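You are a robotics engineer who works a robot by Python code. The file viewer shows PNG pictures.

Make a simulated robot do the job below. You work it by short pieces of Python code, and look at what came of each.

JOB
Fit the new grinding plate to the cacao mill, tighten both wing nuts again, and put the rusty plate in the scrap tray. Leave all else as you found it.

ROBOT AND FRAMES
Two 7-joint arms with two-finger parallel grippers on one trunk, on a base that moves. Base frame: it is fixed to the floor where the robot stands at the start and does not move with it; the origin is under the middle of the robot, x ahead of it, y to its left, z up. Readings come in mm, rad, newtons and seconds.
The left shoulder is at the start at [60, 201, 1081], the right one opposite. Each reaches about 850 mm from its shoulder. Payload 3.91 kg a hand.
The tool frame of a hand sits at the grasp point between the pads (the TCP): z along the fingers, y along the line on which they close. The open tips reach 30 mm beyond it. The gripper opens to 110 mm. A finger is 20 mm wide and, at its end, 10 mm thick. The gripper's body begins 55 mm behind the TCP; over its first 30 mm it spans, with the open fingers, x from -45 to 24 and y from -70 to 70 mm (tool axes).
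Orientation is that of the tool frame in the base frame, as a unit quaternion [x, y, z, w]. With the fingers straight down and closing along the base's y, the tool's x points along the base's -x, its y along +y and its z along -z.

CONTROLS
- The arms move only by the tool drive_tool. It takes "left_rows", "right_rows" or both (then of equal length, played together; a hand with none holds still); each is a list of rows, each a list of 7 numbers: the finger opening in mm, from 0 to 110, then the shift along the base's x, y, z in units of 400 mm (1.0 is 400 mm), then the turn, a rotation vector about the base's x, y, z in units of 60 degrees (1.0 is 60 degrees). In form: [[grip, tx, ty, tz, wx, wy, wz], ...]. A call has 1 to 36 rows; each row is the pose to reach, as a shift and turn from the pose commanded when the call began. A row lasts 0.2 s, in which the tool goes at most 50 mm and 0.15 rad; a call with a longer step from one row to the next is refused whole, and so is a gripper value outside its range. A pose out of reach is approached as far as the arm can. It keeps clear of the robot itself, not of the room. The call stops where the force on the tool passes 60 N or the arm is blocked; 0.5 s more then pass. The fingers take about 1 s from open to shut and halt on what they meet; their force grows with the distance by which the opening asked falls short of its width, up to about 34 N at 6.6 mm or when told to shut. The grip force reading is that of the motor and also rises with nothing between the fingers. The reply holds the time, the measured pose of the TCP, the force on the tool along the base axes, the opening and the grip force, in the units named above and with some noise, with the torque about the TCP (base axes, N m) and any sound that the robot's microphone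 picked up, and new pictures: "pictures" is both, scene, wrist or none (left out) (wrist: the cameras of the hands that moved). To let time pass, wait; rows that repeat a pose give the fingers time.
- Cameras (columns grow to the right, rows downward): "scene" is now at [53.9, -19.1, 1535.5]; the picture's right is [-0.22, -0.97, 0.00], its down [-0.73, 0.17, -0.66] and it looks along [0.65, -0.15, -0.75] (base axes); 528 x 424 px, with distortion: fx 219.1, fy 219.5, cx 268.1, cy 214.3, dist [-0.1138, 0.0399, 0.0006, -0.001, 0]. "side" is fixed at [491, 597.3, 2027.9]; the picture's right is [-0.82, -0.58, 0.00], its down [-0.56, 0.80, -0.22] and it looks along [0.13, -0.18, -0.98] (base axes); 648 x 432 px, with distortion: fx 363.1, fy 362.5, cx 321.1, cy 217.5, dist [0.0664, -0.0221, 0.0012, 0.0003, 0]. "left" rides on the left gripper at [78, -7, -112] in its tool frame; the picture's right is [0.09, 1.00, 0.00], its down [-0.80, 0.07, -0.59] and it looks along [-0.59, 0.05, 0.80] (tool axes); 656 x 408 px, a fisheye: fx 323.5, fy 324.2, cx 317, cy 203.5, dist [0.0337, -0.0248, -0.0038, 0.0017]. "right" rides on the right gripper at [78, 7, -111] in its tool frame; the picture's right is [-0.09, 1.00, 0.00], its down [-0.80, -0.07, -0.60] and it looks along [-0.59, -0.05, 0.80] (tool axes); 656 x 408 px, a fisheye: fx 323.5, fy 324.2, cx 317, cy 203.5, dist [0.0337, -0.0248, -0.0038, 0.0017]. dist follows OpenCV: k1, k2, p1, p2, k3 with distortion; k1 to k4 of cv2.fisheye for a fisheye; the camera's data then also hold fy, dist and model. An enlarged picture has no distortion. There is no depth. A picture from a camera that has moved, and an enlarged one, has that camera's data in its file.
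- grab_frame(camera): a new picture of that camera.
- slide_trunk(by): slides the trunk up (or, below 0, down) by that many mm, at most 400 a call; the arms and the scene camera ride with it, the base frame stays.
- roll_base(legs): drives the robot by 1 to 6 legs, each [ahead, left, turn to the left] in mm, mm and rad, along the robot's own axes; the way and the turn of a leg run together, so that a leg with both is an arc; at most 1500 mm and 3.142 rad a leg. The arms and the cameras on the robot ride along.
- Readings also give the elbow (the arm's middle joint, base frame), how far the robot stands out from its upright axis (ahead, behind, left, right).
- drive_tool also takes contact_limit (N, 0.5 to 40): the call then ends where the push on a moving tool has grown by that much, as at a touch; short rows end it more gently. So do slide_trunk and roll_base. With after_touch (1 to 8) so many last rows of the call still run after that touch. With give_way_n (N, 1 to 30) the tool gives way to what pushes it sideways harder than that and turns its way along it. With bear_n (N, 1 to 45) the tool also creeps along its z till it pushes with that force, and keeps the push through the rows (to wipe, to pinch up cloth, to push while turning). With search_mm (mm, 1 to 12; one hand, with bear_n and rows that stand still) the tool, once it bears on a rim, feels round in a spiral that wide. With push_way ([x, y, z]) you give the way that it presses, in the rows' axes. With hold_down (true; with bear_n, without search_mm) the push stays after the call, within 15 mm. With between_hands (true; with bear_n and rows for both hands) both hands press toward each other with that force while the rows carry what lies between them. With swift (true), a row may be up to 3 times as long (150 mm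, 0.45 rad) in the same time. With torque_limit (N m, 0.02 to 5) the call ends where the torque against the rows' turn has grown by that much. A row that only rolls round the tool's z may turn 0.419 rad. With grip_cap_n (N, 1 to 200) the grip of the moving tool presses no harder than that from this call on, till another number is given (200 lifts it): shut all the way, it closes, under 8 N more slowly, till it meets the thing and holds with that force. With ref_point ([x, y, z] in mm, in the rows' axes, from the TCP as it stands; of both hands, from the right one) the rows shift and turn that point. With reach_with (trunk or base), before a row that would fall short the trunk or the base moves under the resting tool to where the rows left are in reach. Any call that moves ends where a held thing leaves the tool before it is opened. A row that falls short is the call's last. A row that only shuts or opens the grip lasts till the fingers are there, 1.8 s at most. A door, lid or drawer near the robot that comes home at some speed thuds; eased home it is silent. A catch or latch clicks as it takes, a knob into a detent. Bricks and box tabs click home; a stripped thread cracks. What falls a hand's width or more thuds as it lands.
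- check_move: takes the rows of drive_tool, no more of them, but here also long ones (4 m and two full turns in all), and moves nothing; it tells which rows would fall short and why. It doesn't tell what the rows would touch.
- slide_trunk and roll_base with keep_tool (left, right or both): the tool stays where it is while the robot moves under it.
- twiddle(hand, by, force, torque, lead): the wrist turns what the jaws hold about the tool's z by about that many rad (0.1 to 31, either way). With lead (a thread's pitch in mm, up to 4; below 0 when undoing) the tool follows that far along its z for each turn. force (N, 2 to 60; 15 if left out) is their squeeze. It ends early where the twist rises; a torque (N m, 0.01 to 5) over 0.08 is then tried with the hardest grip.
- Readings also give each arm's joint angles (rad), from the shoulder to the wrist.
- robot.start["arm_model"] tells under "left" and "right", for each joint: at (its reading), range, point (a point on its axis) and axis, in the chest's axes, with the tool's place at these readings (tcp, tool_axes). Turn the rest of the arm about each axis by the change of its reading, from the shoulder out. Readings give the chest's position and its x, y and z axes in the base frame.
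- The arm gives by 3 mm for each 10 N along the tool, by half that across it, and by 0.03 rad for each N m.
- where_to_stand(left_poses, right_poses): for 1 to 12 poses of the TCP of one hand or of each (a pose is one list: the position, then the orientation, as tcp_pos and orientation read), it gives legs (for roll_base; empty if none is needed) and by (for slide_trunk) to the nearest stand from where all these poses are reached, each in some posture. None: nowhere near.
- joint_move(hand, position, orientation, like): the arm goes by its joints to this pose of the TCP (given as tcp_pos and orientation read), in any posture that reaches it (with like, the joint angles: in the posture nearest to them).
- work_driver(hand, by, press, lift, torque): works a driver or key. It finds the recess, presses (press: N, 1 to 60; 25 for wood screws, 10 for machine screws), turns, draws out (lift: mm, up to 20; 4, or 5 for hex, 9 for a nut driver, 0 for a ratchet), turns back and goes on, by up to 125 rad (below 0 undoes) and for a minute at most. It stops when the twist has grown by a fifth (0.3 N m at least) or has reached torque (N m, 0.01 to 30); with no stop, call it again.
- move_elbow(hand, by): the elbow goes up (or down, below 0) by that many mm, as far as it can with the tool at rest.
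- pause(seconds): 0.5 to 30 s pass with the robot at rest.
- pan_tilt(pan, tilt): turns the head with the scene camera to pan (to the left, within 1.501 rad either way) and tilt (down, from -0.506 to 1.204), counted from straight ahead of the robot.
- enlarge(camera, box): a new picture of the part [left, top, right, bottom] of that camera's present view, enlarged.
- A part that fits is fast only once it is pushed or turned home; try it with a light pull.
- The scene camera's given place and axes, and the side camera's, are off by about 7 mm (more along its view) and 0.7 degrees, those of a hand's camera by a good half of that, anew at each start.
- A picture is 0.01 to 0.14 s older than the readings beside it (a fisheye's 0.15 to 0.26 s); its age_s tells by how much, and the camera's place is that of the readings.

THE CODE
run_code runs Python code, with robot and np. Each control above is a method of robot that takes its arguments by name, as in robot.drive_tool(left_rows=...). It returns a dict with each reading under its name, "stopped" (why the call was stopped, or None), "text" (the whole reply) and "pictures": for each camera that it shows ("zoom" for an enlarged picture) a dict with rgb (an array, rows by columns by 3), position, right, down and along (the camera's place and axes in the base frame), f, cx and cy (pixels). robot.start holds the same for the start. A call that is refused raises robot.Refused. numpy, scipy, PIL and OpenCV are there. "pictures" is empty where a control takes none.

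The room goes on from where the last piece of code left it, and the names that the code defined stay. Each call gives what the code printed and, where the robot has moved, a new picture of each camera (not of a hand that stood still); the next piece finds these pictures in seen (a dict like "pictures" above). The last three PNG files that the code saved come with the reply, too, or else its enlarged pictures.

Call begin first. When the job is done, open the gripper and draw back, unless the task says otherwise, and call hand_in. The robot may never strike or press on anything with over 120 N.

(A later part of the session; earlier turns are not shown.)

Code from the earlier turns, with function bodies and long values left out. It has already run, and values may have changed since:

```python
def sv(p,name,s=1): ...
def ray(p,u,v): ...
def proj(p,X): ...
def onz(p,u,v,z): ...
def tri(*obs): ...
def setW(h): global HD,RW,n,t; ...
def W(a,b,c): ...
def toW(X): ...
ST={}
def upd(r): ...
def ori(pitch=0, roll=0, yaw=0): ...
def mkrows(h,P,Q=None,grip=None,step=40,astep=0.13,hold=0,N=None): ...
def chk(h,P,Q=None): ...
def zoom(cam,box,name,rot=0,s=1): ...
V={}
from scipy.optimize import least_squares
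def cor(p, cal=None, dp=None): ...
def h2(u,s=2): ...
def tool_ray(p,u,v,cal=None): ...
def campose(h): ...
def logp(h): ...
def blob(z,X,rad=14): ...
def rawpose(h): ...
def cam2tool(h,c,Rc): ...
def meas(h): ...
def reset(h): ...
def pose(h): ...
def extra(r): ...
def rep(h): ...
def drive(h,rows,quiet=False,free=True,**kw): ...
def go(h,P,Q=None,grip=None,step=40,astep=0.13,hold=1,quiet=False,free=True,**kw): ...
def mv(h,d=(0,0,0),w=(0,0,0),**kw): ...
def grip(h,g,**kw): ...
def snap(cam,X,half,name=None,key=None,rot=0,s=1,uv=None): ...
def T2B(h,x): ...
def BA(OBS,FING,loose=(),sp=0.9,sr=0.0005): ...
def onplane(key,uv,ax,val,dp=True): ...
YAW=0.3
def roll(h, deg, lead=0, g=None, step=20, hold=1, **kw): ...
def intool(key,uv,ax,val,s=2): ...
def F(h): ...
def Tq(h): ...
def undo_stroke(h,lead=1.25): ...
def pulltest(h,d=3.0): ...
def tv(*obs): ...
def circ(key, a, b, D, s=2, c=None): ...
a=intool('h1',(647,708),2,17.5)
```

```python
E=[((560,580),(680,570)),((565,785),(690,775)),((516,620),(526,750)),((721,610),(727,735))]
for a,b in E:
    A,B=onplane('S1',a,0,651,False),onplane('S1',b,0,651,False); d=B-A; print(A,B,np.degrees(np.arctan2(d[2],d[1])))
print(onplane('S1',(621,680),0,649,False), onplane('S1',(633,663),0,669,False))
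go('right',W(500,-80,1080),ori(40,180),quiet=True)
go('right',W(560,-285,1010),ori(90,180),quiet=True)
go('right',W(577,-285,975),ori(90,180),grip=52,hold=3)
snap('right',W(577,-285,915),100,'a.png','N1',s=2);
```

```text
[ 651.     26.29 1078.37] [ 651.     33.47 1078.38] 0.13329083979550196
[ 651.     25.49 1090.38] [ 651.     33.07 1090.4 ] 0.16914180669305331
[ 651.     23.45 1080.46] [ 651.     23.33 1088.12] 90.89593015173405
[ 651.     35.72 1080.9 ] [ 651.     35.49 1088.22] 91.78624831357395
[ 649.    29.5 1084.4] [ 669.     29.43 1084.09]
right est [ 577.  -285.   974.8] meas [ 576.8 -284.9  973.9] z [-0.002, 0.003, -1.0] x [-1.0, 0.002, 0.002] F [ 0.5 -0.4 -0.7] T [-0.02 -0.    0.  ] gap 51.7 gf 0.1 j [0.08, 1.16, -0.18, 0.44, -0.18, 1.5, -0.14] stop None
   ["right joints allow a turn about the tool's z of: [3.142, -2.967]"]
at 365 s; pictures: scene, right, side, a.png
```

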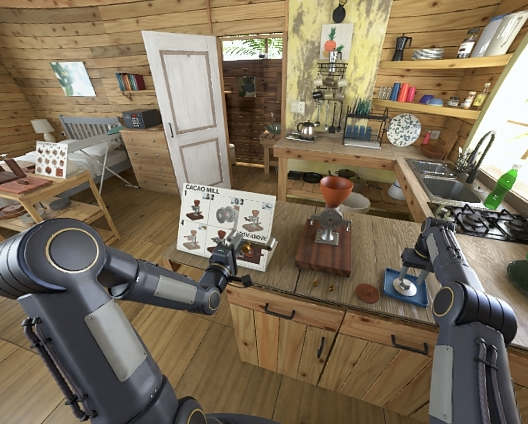

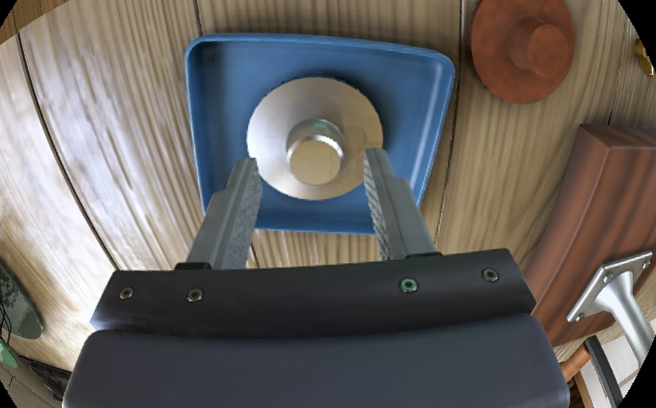

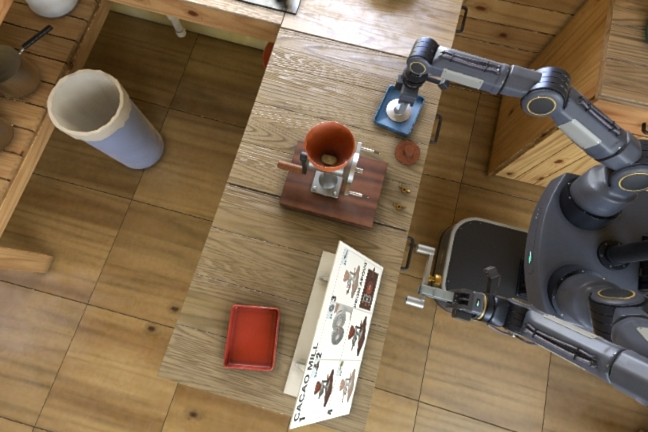

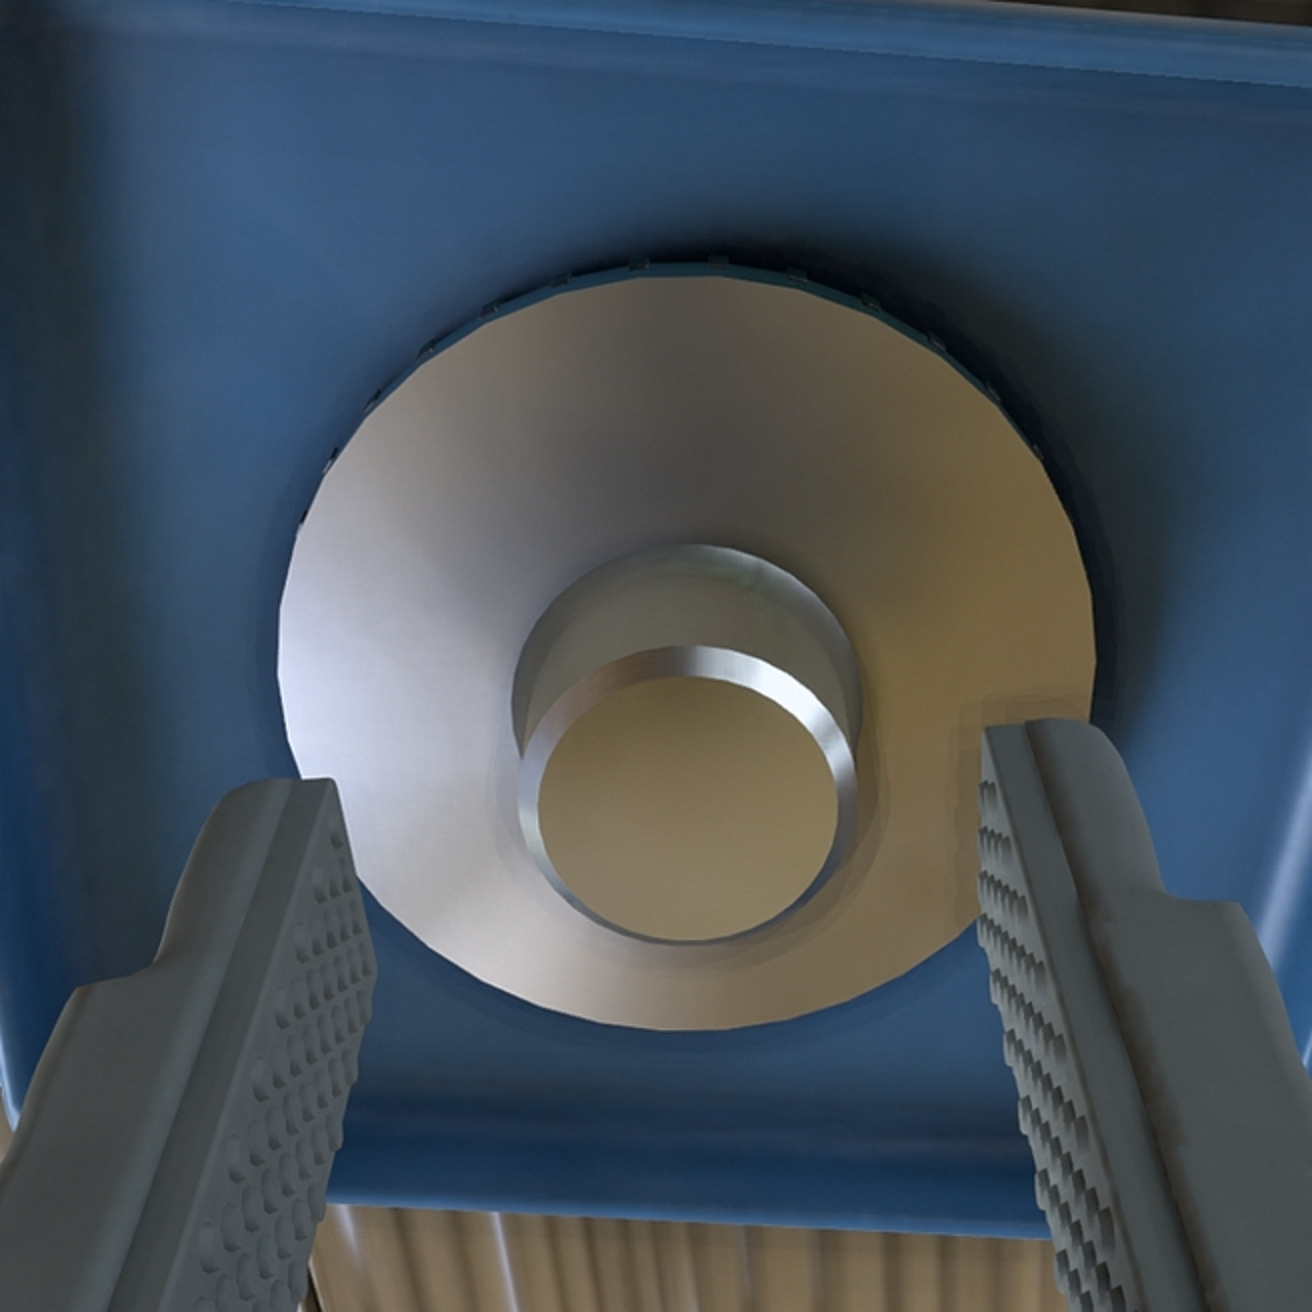

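```python
A,B=intool('old_down',(253,358),2,15.5,1),intool('old_down',(419,350),2,15.5,1); D=np.linalg.norm(A-B); print(A,B,D)
for zt in (44,47,50):
    A,B=intool('N1',(539,815),2,zt),intool('N1',(838,800),2,zt); print(zt,np.linalg.norm(A-B),intool('N1',(688,808),2,zt))
a=intool('N1',(688,808),2,48)
P=T2B('right',[a[0],a[1],0]); print(toW(P))
go('right',P+[0,0,-20],step=10,hold=2)
snap('right',T2B('right',[0,0,30]),100,'a.png','N2',s=2);
```

```text
[  1.35 -13.9   15.5 ] [ 0.55 14.3  15.5 ] 28.20811974449906
44 27.492111803055334 [-3.35  1.49 44.  ]
47 28.029485675731305 [-5.02  1.34 47.  ]
50 28.566859548407287 [-6.68  1.19 50.  ]
[ 582.55 -283.7   974.83]
right est [ 582.3 -283.7  954.7] meas [ 581.2 -283.7  954. ] z [-0.001, 0.004, -1.0] x [-1.0, 0.001, 0.001] F [-0.4 -0.1 -0.2] T [-0.   -0.01  0.01] gap 51.7 gf 0.0 j [0.09, 1.2, -0.18, 0.42, -0.17, 1.48, -0.13] stop None
   ["right joints allow a turn about the tool's z of: [3.142, -2.967]"]
at 366 s; pictures: scene, right, side, a.png
```

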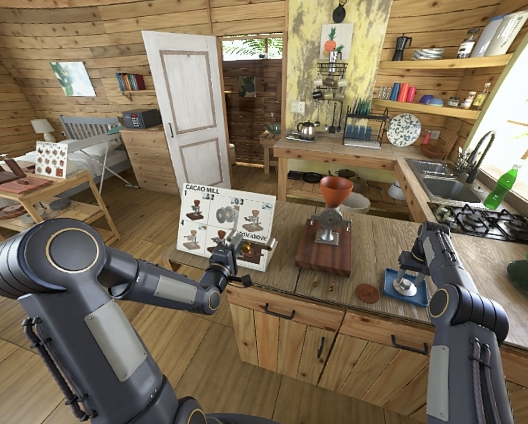

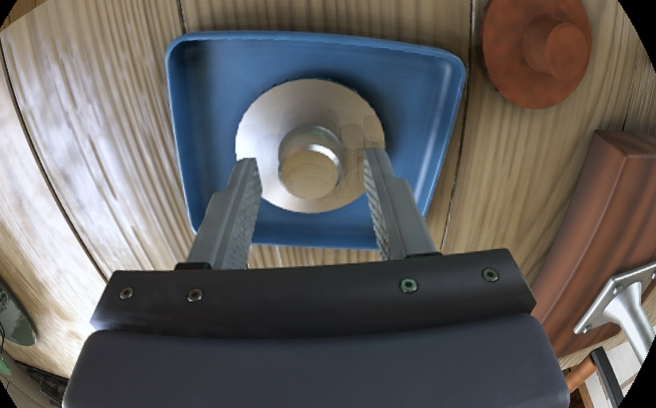

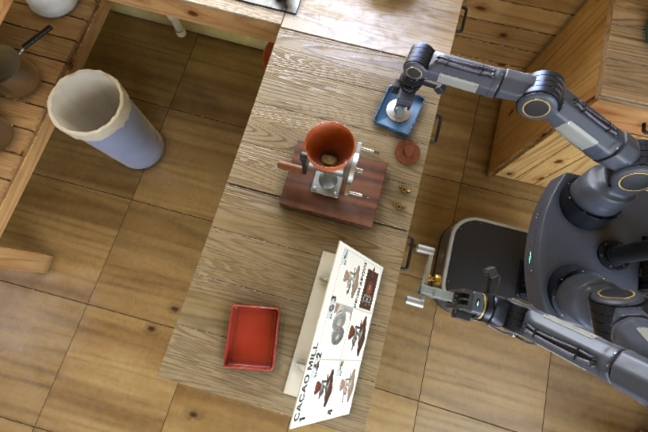

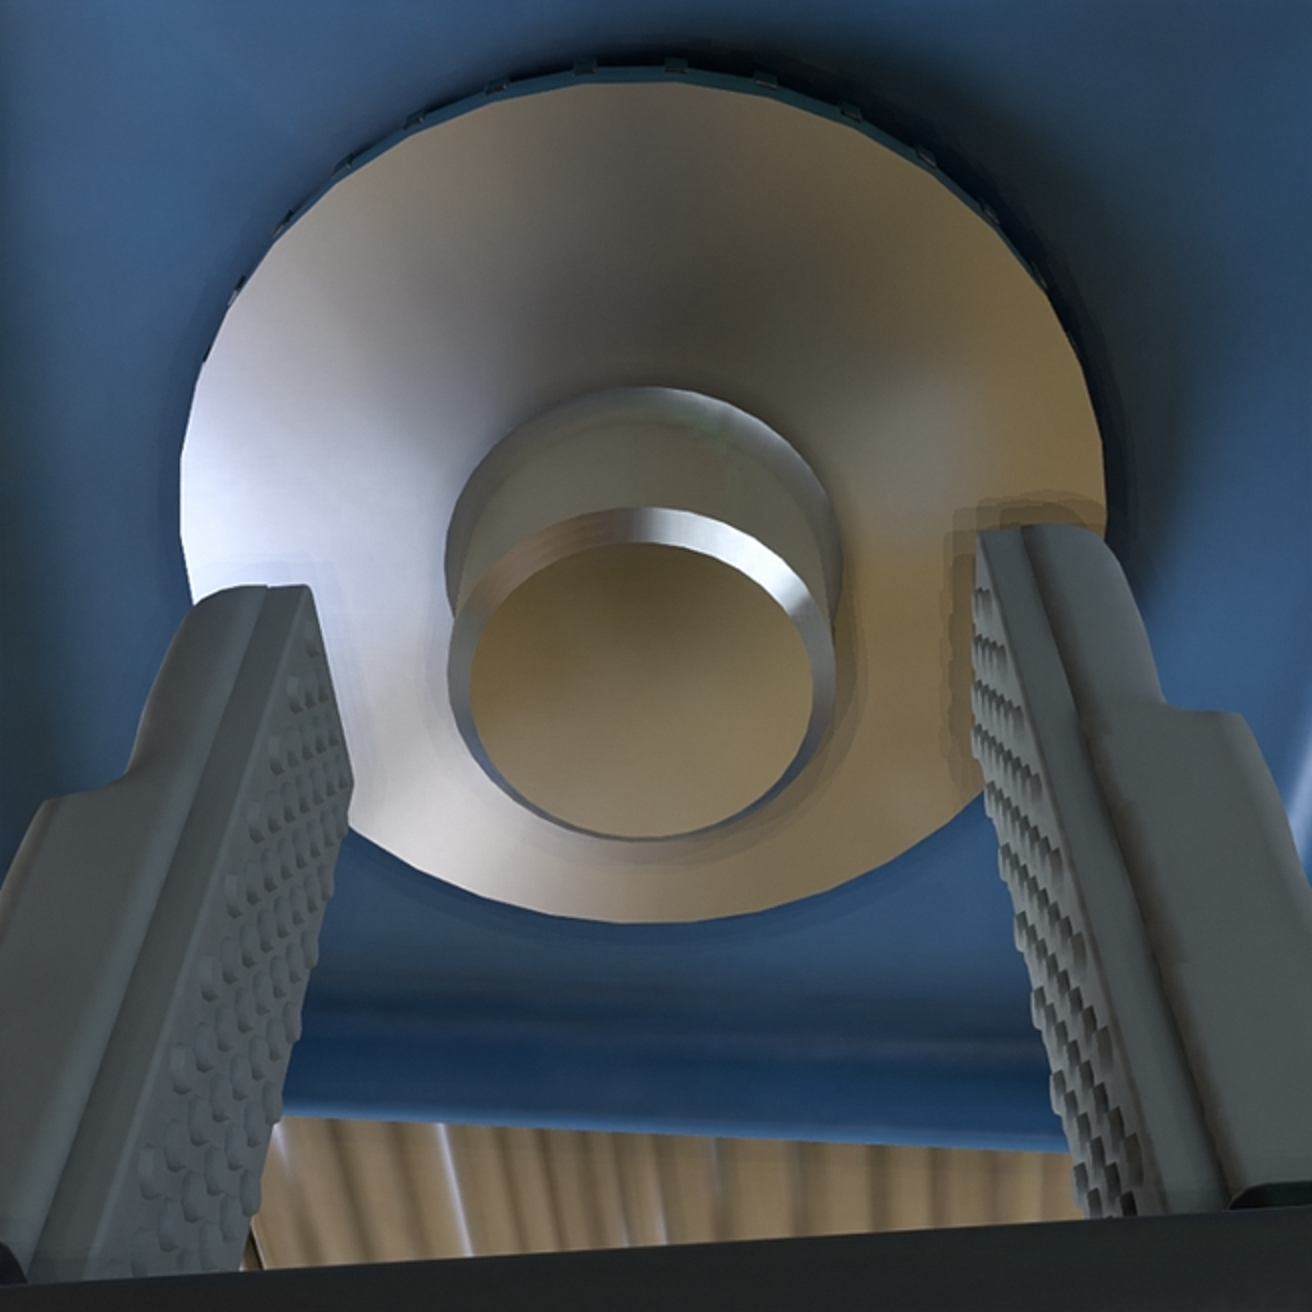

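```python
for zt in (25,27,29):
    A,B=intool('N2',(470,697),2,zt),intool('N2',(813,683),2,zt); print(zt,np.linalg.norm(A-B),intool('N2',(641,690),2,zt))
a=intool('N2',(641,690),2,27.5)
go('right',T2B('right',[a[0],a[1],12]),step=3,contact_limit=5,free=False)
grip('right',0)
mv('right',(0,0,15),step=5,free=False,hold=3)
snap('right',T2B('right',[0,0,25]),110,'a.png','N3',s=1.5)
mv('right',(-20,0,70),step=20,quiet=True)
```

```text
25 27.5739896246088 [ 0.64 -0.77 25.  ]
27 27.98407165641874 [-0.56 -0.92 27.  ]
29 28.394153688228677 [-1.77 -1.07 29.  ]
right est [ 583.2 -284.6  942.7] meas [ 583.  -284.9  943.5] z [-0.003, 0.004, -1.0] x [-1.0, 0.001, 0.003] F [-0.9  0.8  0.5] T [ 0.    0.   -0.01] gap 51.7 gf 0.0 j [0.1, 1.22, -0.18, 0.41, -0.17, 1.47, -0.14] stop None
   ["right joints allow a turn about the tool's z of: [3.142, -2.967]"]
right est [ 583.2 -284.6  942.7] meas [ 583.8 -283.5  942.9] z [-0.005, 0.004, -1.0] x [-1.0, 0.002, 0.005] F [1.  1.  0.9] T [-0.04 -0.02 -0.02] gap 31.4 gf 34.3 j [0.1, 1.22, -0.18, 0.41, -0.17, 1.47, -0.14] stop None
   ["right joints allow a turn about the tool's z of: [3.142, -2.967]"]
right est [ 583.2 -284.6  957.7] meas [ 583.8 -284.8  957.5] z [-0.005, 0.003, -1.0] x [-1.0, 0.001, 0.005] F [ 1.   0.1 -2.8] T [0.01 0.01 0.  ] gap 31.4 gf 33.8 j [0.09, 1.22, -0.18, 0.37, -0.17, 1.51, -0.14] stop None
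   ["right joints allow a turn about the tool's z of: [3.142, -2.967]"]
at 372 s; pictures: scene, right, side, a.png
```

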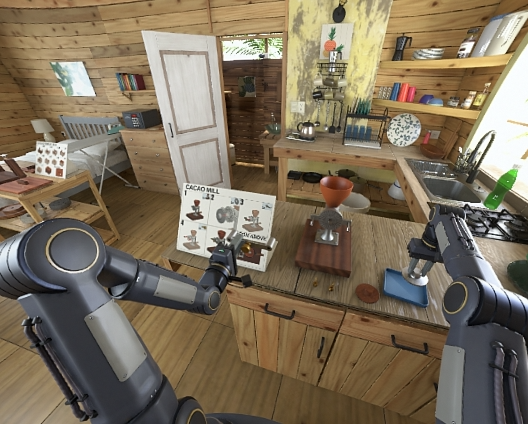

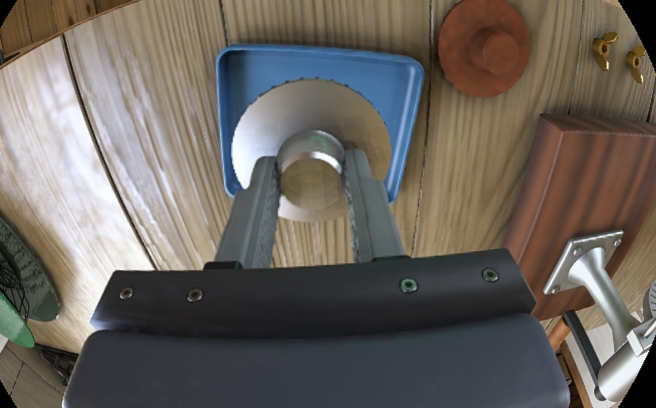

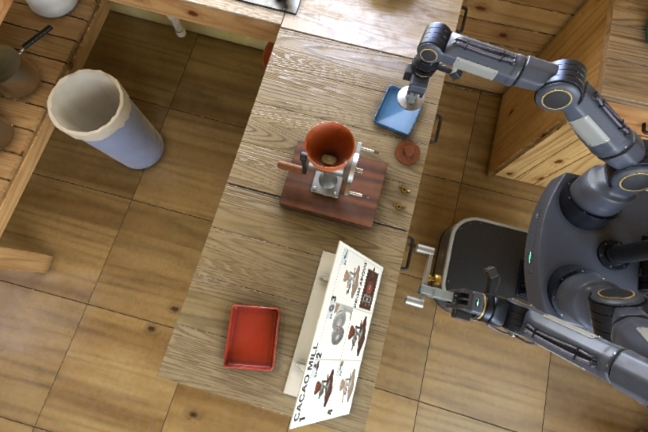

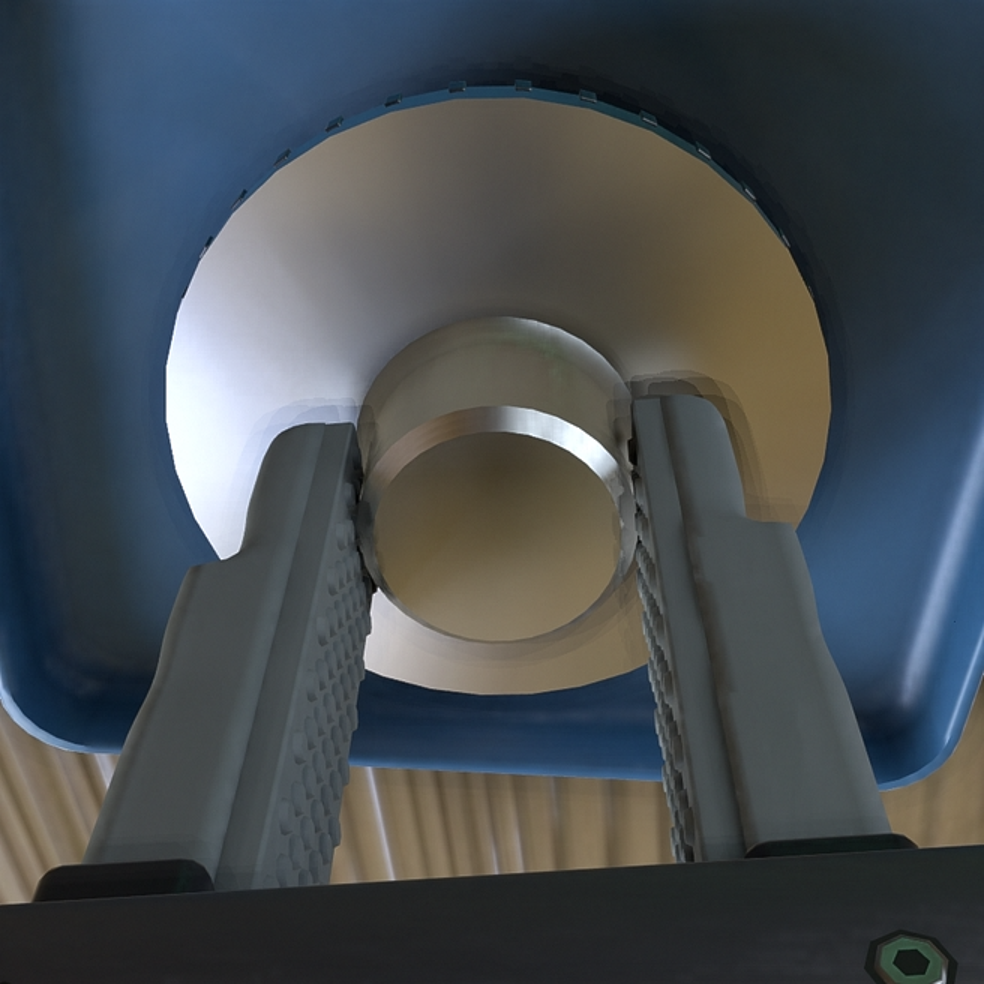

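```python
go('right',W(450,-150,1120),ori(0,180),step=30,quiet=True)
chk('right',W(380,-60,1300),ori(-45,180,30))
go('right',W(380,-60,1300),ori(-45,180,30),step=30,hold=3)
z=snap('side',T2B('right',[0,0,44]),30,'a.png','hole',s=2.5)
```

```text
every row is in reach
right est [ 379.9  -60.  1300. ] meas [ 379.5  -60.  1300.1] z [0.611, 0.354, 0.708] x [0.612, 0.357, -0.706] F [-0.1  0.5 -3.3] T [-0.02  0.08 -0.02] gap 31.4 gf 33.8 j [-1.06, 0.66, -1.08, 2.16, -0.15, -1.78, 0.45] stop None
   ["right joints allow a turn about the tool's z of: [2.967, -4.887]"]
at 378 s; pictures: scene, right, side, a.png
```

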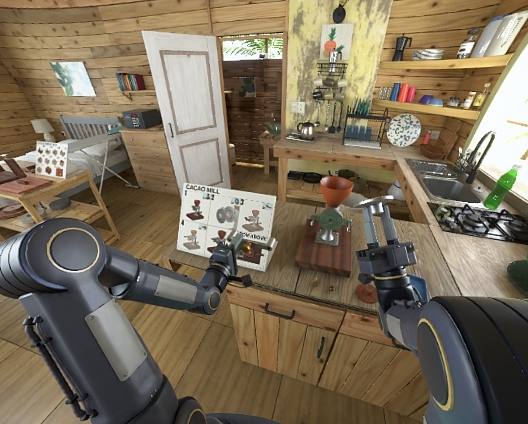

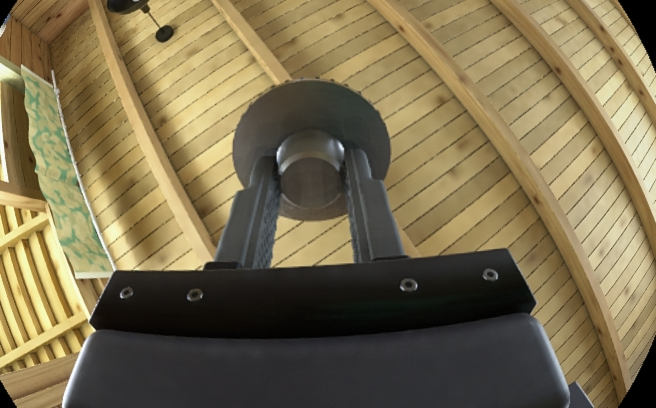

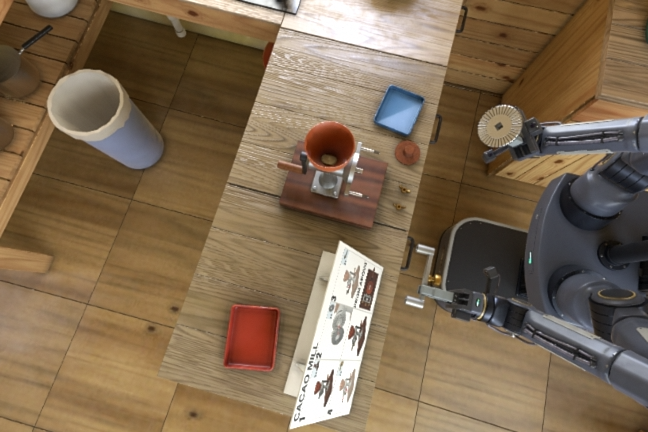

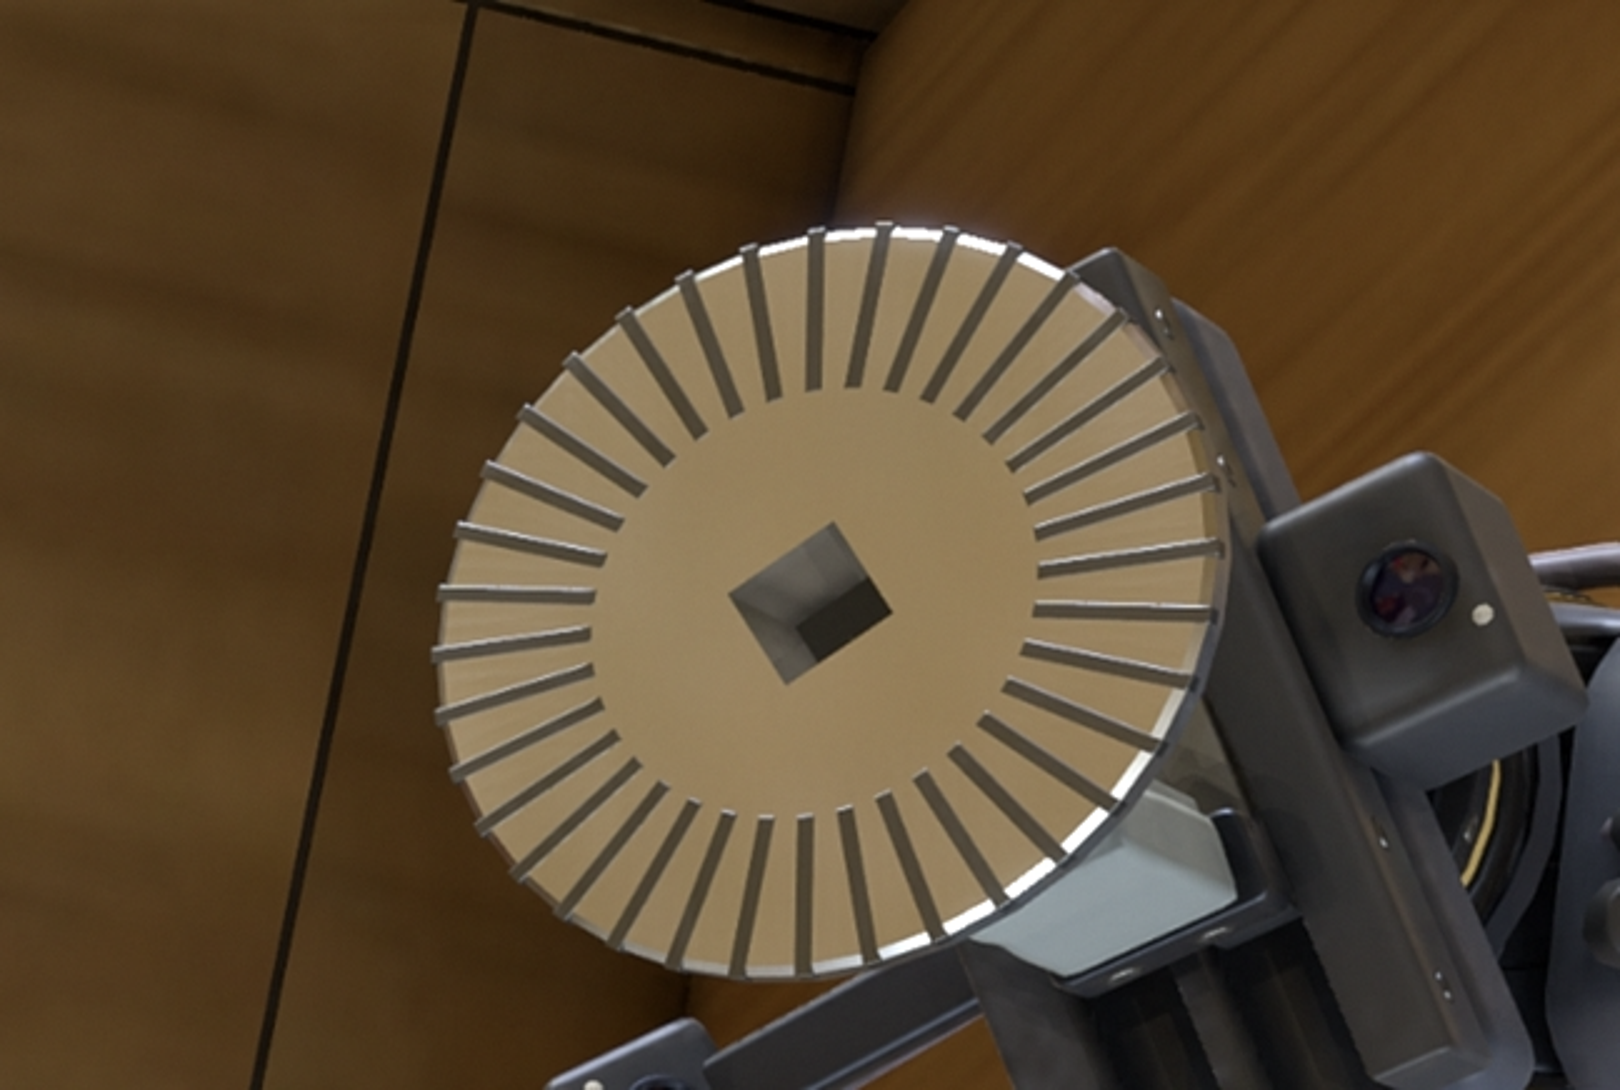

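```python
P,Q=pose('right')
def hp(uv):
    o,d=ray(V['hole'],*h2(uv,2.5)); o=Q.inv().apply(o-P); d=Q.inv().apply(d); return o+d*(43.5-o[2])/d[2]
C=[hp(uv) for uv in [(834,521),(892,612),(787,685),(728,596)]]
for i in range(4):
    d=C[(i+1)%4]-C[i]; print(C[i],np.linalg.norm(d),(np.degrees(np.arctan2(d[1],d[0]))+45)%90-45)
for a,b in [((440,592),(1213,612)),((817,231),(803,973)),((628,312),(1000,903)),((1166,363),(480,830))]:
    d=hp(b)-hp(a); print(np.linalg.norm(d),np.degrees(np.arctan2(d[1],d[0]))%10)
snap('right',T2B('right',[0,0,25]),110,'a.png','N4',s=1.5)
def teeth(key,pts,s,cen):
    for uv in pts:
        X=intool(key,uv,2,42,s); print(key,X,np.degrees(np.arctan2(X[1]-cen[1],X[0]-cen[0])))
co=intool('old_off',(487,546),2,15.5,1.5); cn=intool('N3',(497,536),2,15.5,1.5); print(co,cn)
teeth('old_off',[(391,106),(457,94),(522,94),(586,106)],1.5,co)
teeth('N3',[(393,101),(458,87),(523,85),(588,96)],1.5,cn)
```

```text
[-2.27 -2.61 43.5 ] 12.857959315569397 9.081455315558514
[-4.3  10.09 43.5 ] 12.952528447172924 10.383439228800214
[ 8.44 12.42 43.5 ] 12.860607760591888 10.2690477847528
[10.74 -0.23 43.5 ] 13.21901141683125 10.35768262824601
84.3999126808 9.631635685074201
83.81357101829113 9.37727585167336
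83.59328119992641 8.958277350443993
84.1845790795685 9.43480862961423
[ 0.89 -0.09 15.5 ] [ 1.62  0.03 15.5 ]
old_off [42.58 -7.14 42.  ] -9.599745197399299
old_off [43.23  0.3  42.  ] 0.5234948093295477
old_off [42.63  7.45 42.  ] 10.242052807472625
old_off [40.75 14.43 42.  ] 20.01829536702534
N3 [42.67 -7.97 42.  ] -11.025585075107742
N3 [43.54 -0.62 42.  ] -0.8855254464070428
N3 [43.14  6.54 42.  ] 8.912910203812407
N3 [41.37 13.62 42.  ] 18.870244669966997
at 378 s; pictures: a.png
```

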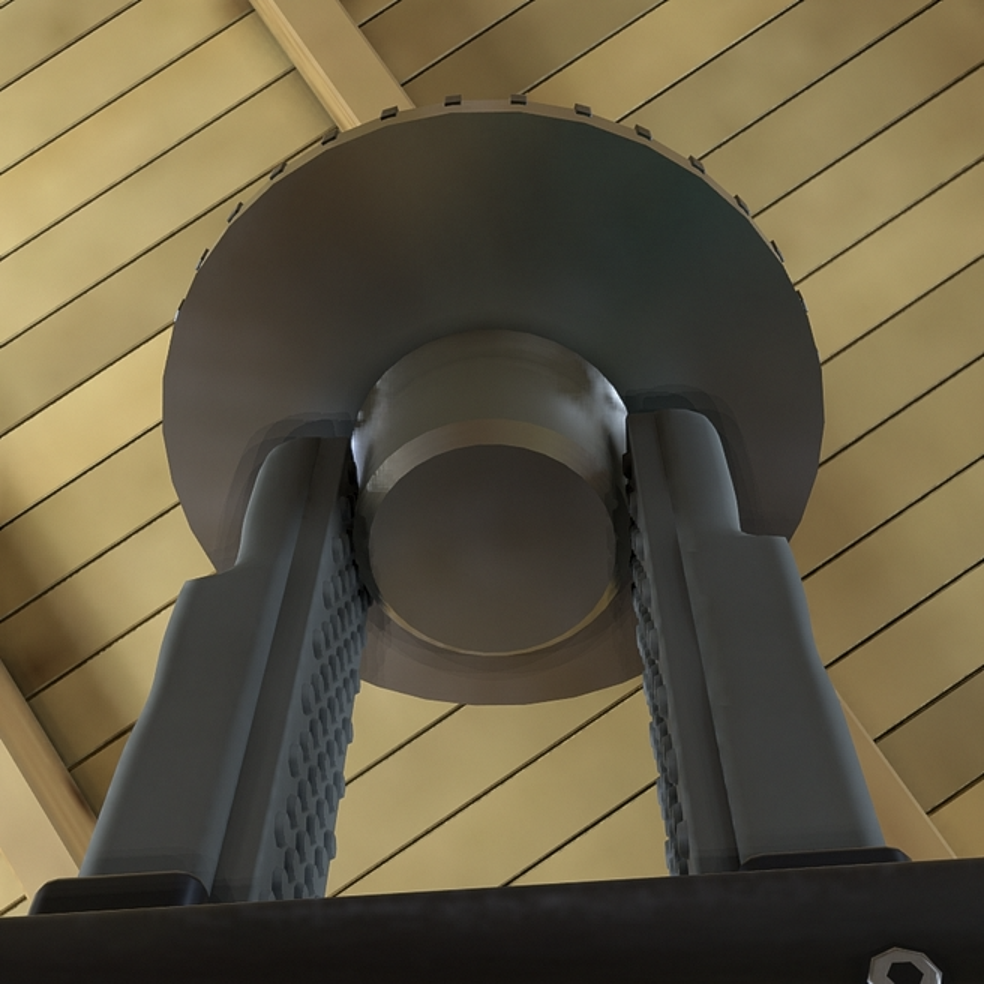

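```python
go('right',W(470,0,1100),ori(0,180),step=30,quiet=True)
roll('right',81.2,step=12,quiet=True)
go('right',W(540,30.5,1084.6),ori(0,261.2,YAW),step=20,quiet=True)
go('right',W(597,30.5,1084.6),ori(0,261.2,YAW),step=8,hold=3,contact_limit=5)
snap('right',T2B('right',[15,0,45]),110,'a.png','N5',s=2); zoom('side',[335,145,405,205],'b.png',s=2);
sv(V['old_off'],'c.png',2)
```

```text
right est [ 597.1   30.4 1084.7] meas [ 597.4   29.8 1085.5] z [1.0, 0.005, -0.002] x [-0.005, 0.988, -0.156] F [-0.7 -0.2 -3.6] T [-0.02  0.12 -0.02] gap 31.4 gf 34.0 j [-0.69, 1.04, -0.43, 1.5, 0.59, -0.85, 1.05] stop None
   ["right joints allow a turn about the tool's z of: [3.84, -6.283]"]
at 388 s; pictures: scene, right, side, a.png, b.png, c.png
```

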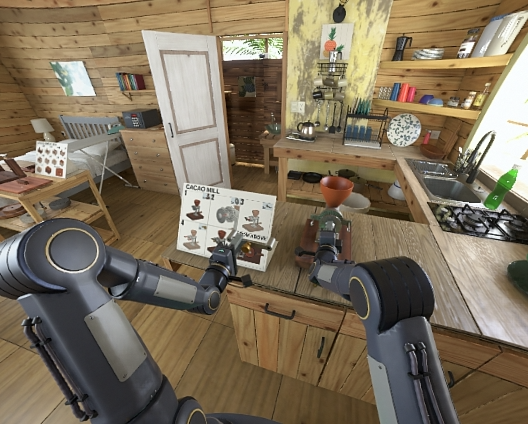

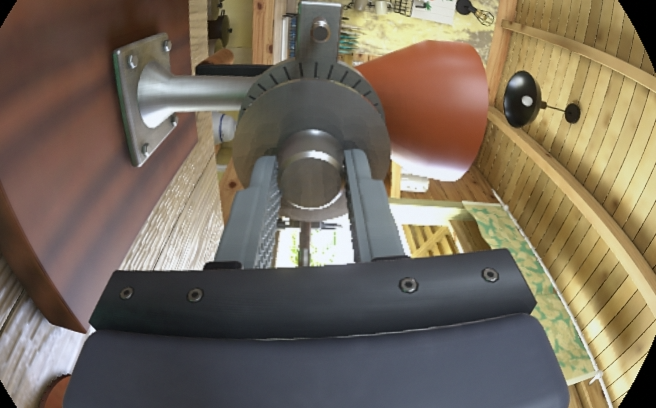

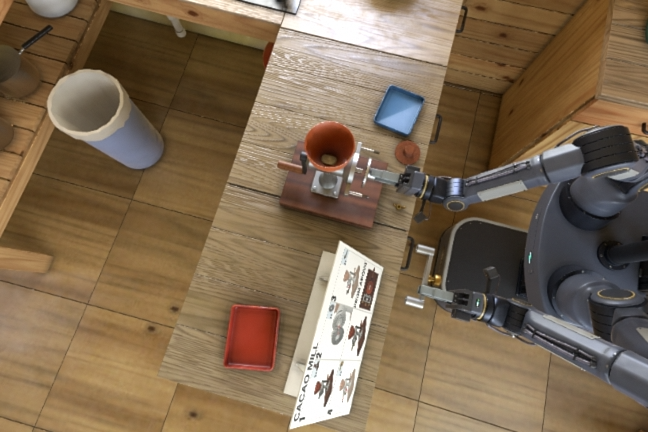

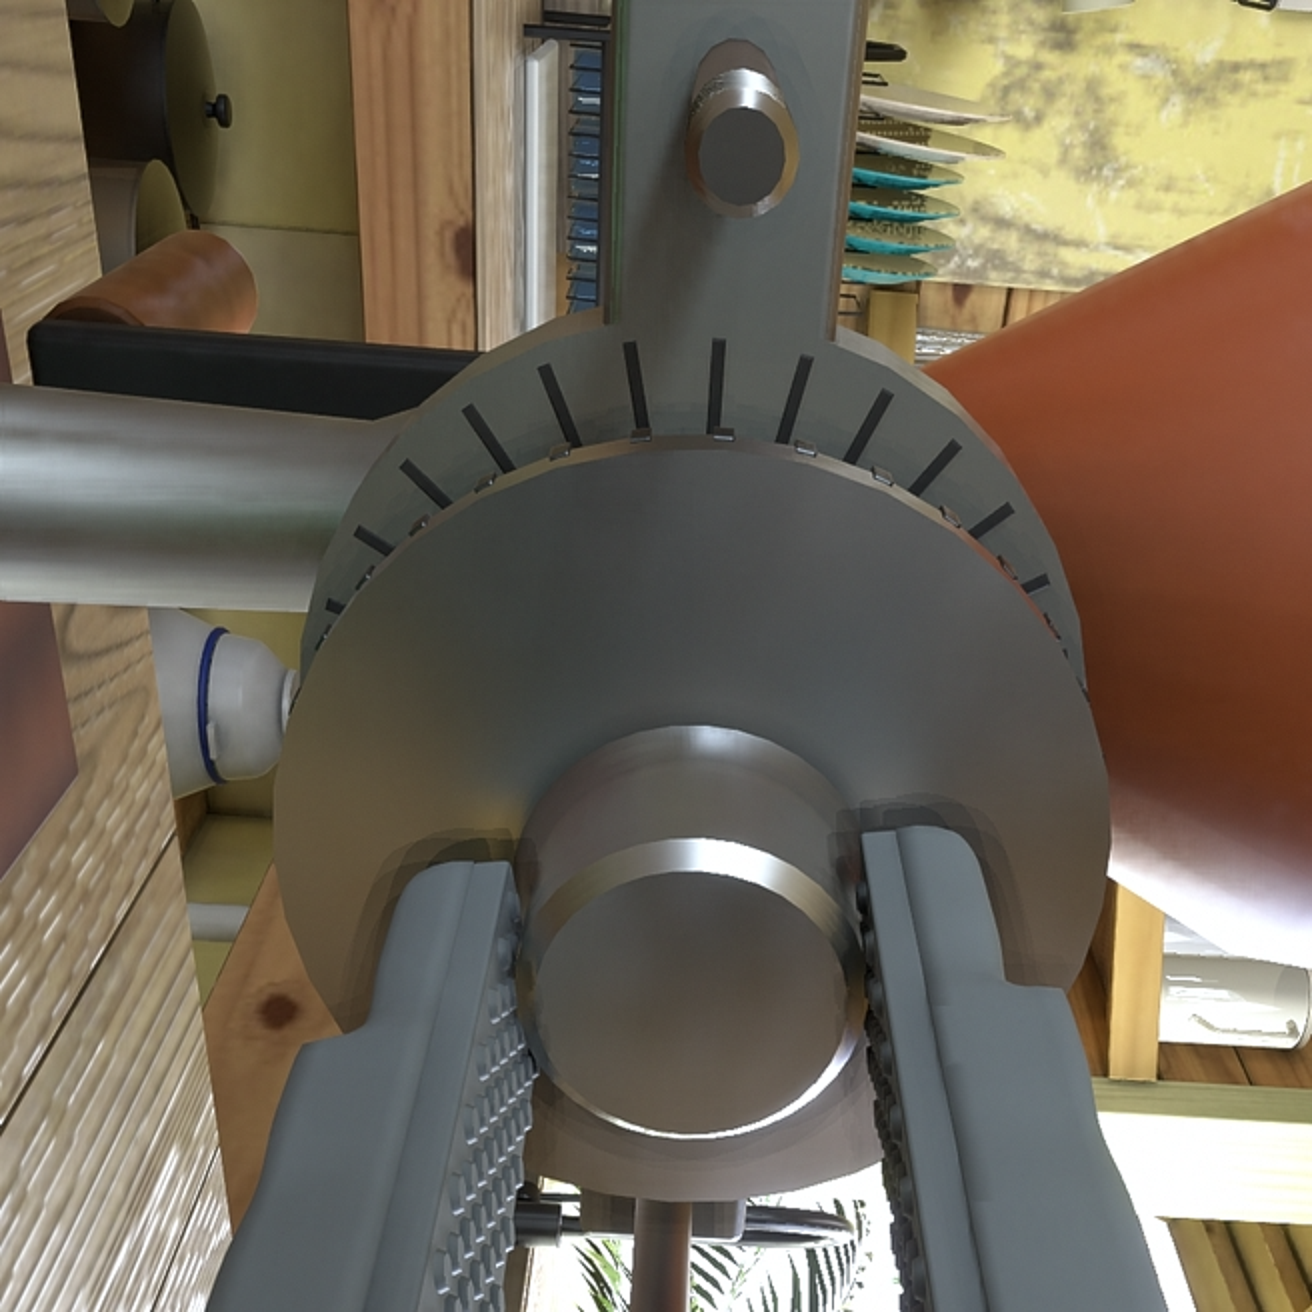

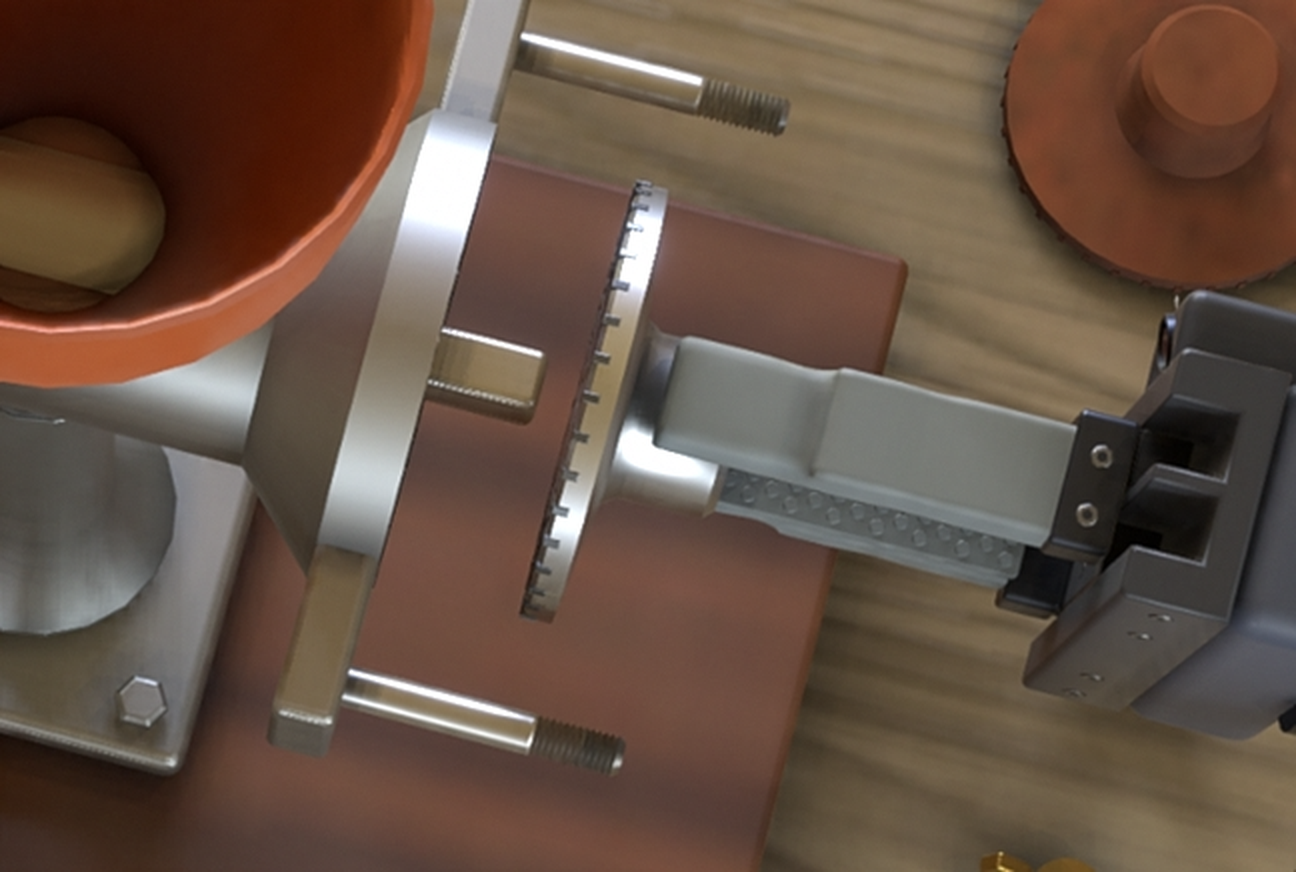

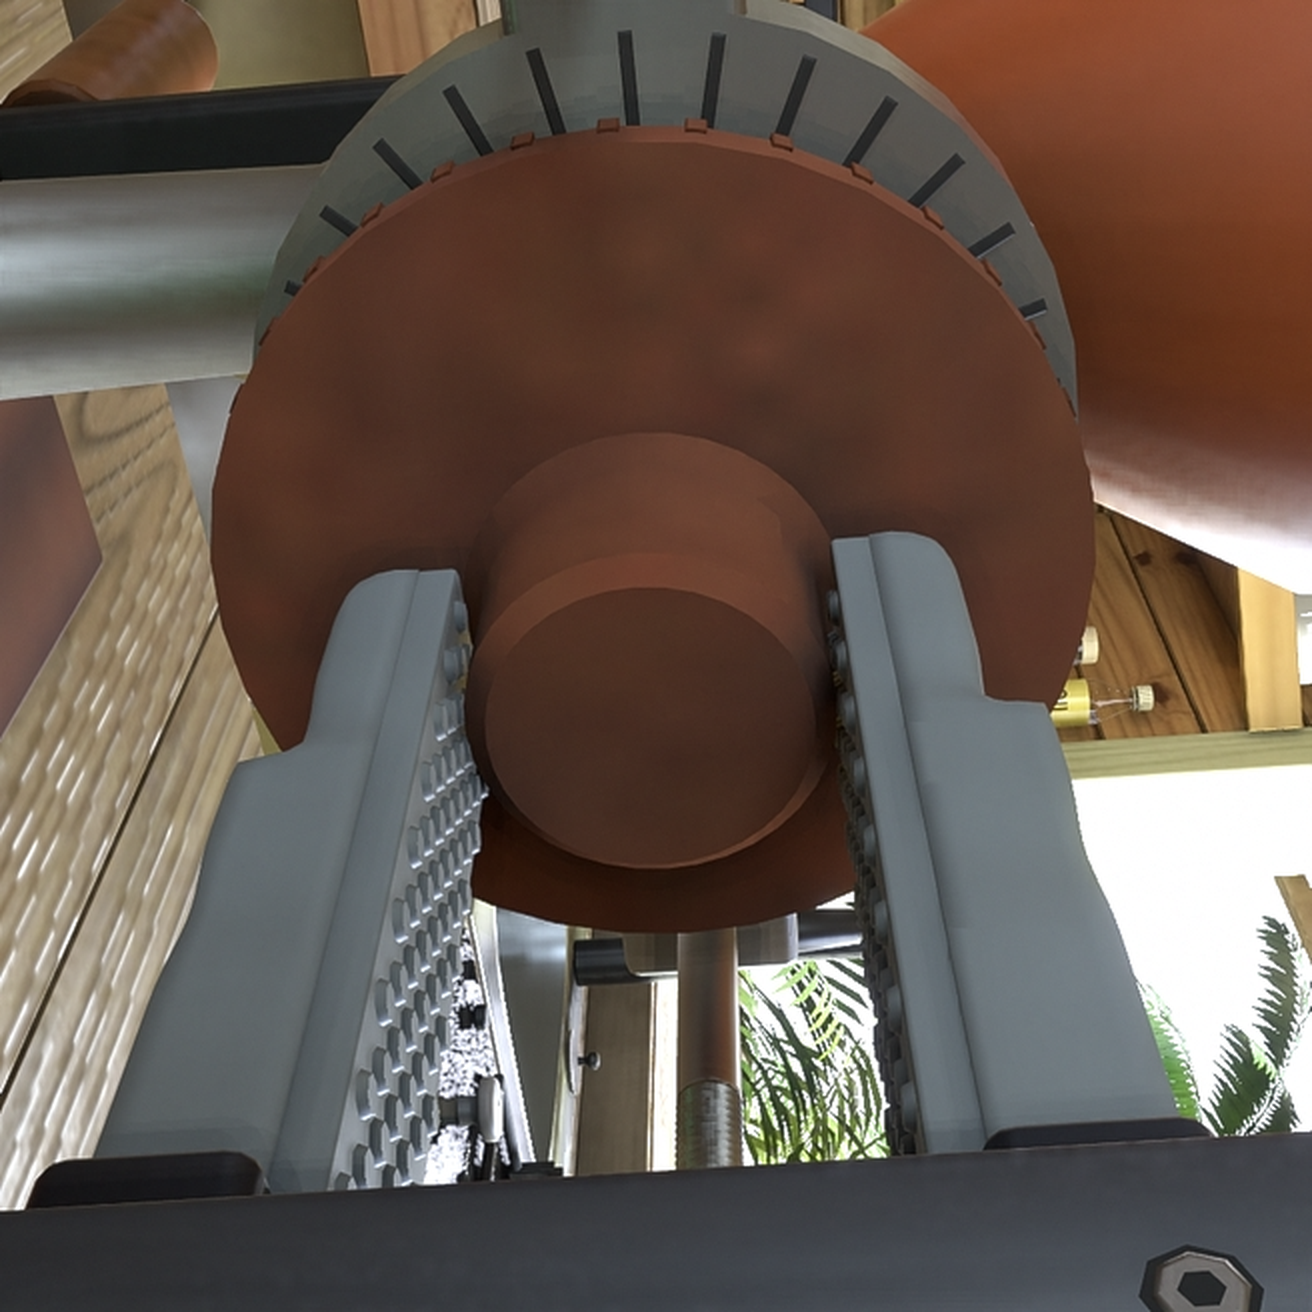

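```python
def ringfit(key,pts,dang,z,Rr=None,s=2):
    def res(x):
        X=np.array([intool(key,uv,2,z if Rr is None else x[2],s) for uv in pts]); r=x[2] if Rr is None else Rr
        an=np.radians(x[3]+dang*np.arange(len(pts)))
        return np.concatenate([X[:,0]-x[0]-r*np.cos(an),X[:,1]-x[1]-r*np.sin(an)])
    s_=least_squares(res,[0,0,43 if Rr is None else z,-dang*len(pts)/2]); return s_.x,np.abs(s_.fun).max().round(2)
gn=[(327,604),(357,531),(404,464),(468,406),(544,366),(630,342),(719,339),(808,356),(888,392),(957,443),(1011,508),(1046,579)]
go_=[(286,287),(323,210),(377,143),(449,88),(533,48),(625,31),(718,34),(810,56),(892,99),(961,157),(1012,227),(1045,304)]
tn=[(420,524),(485,484),(560,454),(641,436),(723,435),(805,448),(882,476),(951,516),(1007,567)]
to=[(372,214),(442,174),(521,141),(608,125),(696,125),(781,141),(861,173),(932,216),(992,272)]
print('fixed new',ringfit('N5',gn,12,72)); print('fixed old',ringfit('old_off',go_,12,72))
print('held new',ringfit('N5',tn,10,42)); print('held old',ringfit('old_off',to,10,42))
print(intool('N5',(691,1003),2,15),intool('old_off',(650,727),2,15.5))
```

```text
fixed new (array([  1.77,  -0.37,  43.55, -63.11]), np.float64(0.14))
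fixed old (array([  0.52,   0.79,  43.63, -59.8 ]), np.float64(0.15))
held new (array([  2.14,   0.14,  41.57, -31.14]), np.float64(0.15))
held old (array([  1.52,   0.15,  41.73, -30.01]), np.float64(0.19))
[ 2.13  0.1  15.  ] [ 1.   -0.04 15.5 ]
at 388 s; pictures: none, as the robot has not moved
```

```python
go('right',T2B('right',[0.2,-0.5,3]),step=2,free=False,quiet=True)
r=mv('right',(28,0.1,0),step=1,free=False,contact_limit=6,hold=0)
zoom('side',[335,145,405,205],'b.png',s=2);
```

```text
right est [ 625.1   30.4 1085.1] meas [ 625.1   30.4 1085.1] z [1.0, 0.003, -0.0] x [-0.003, 0.988, -0.155] F [-2.1 -2.4 -3.4] T [ 0.03  0.05 -0.05] gap 31.4 gf 33.8 j [-0.65, 1.1, -0.42, 1.38, 0.6, -0.79, 1.02] stop stopped in row 29 (right hand): the force on the tool changed by as much as was asked; the commanded pose now lies on the row's line, as far along as the tool got
   ["right joints allow a turn about the tool's z of: [3.84, -6.283]", "stopped in row 29 (right hand): the force on the tool changed by as much as was asked; the commanded pose now lies on the row's line, as far along as the tool got"]
at 395 s; pictures: scene, right, side, b.png
```

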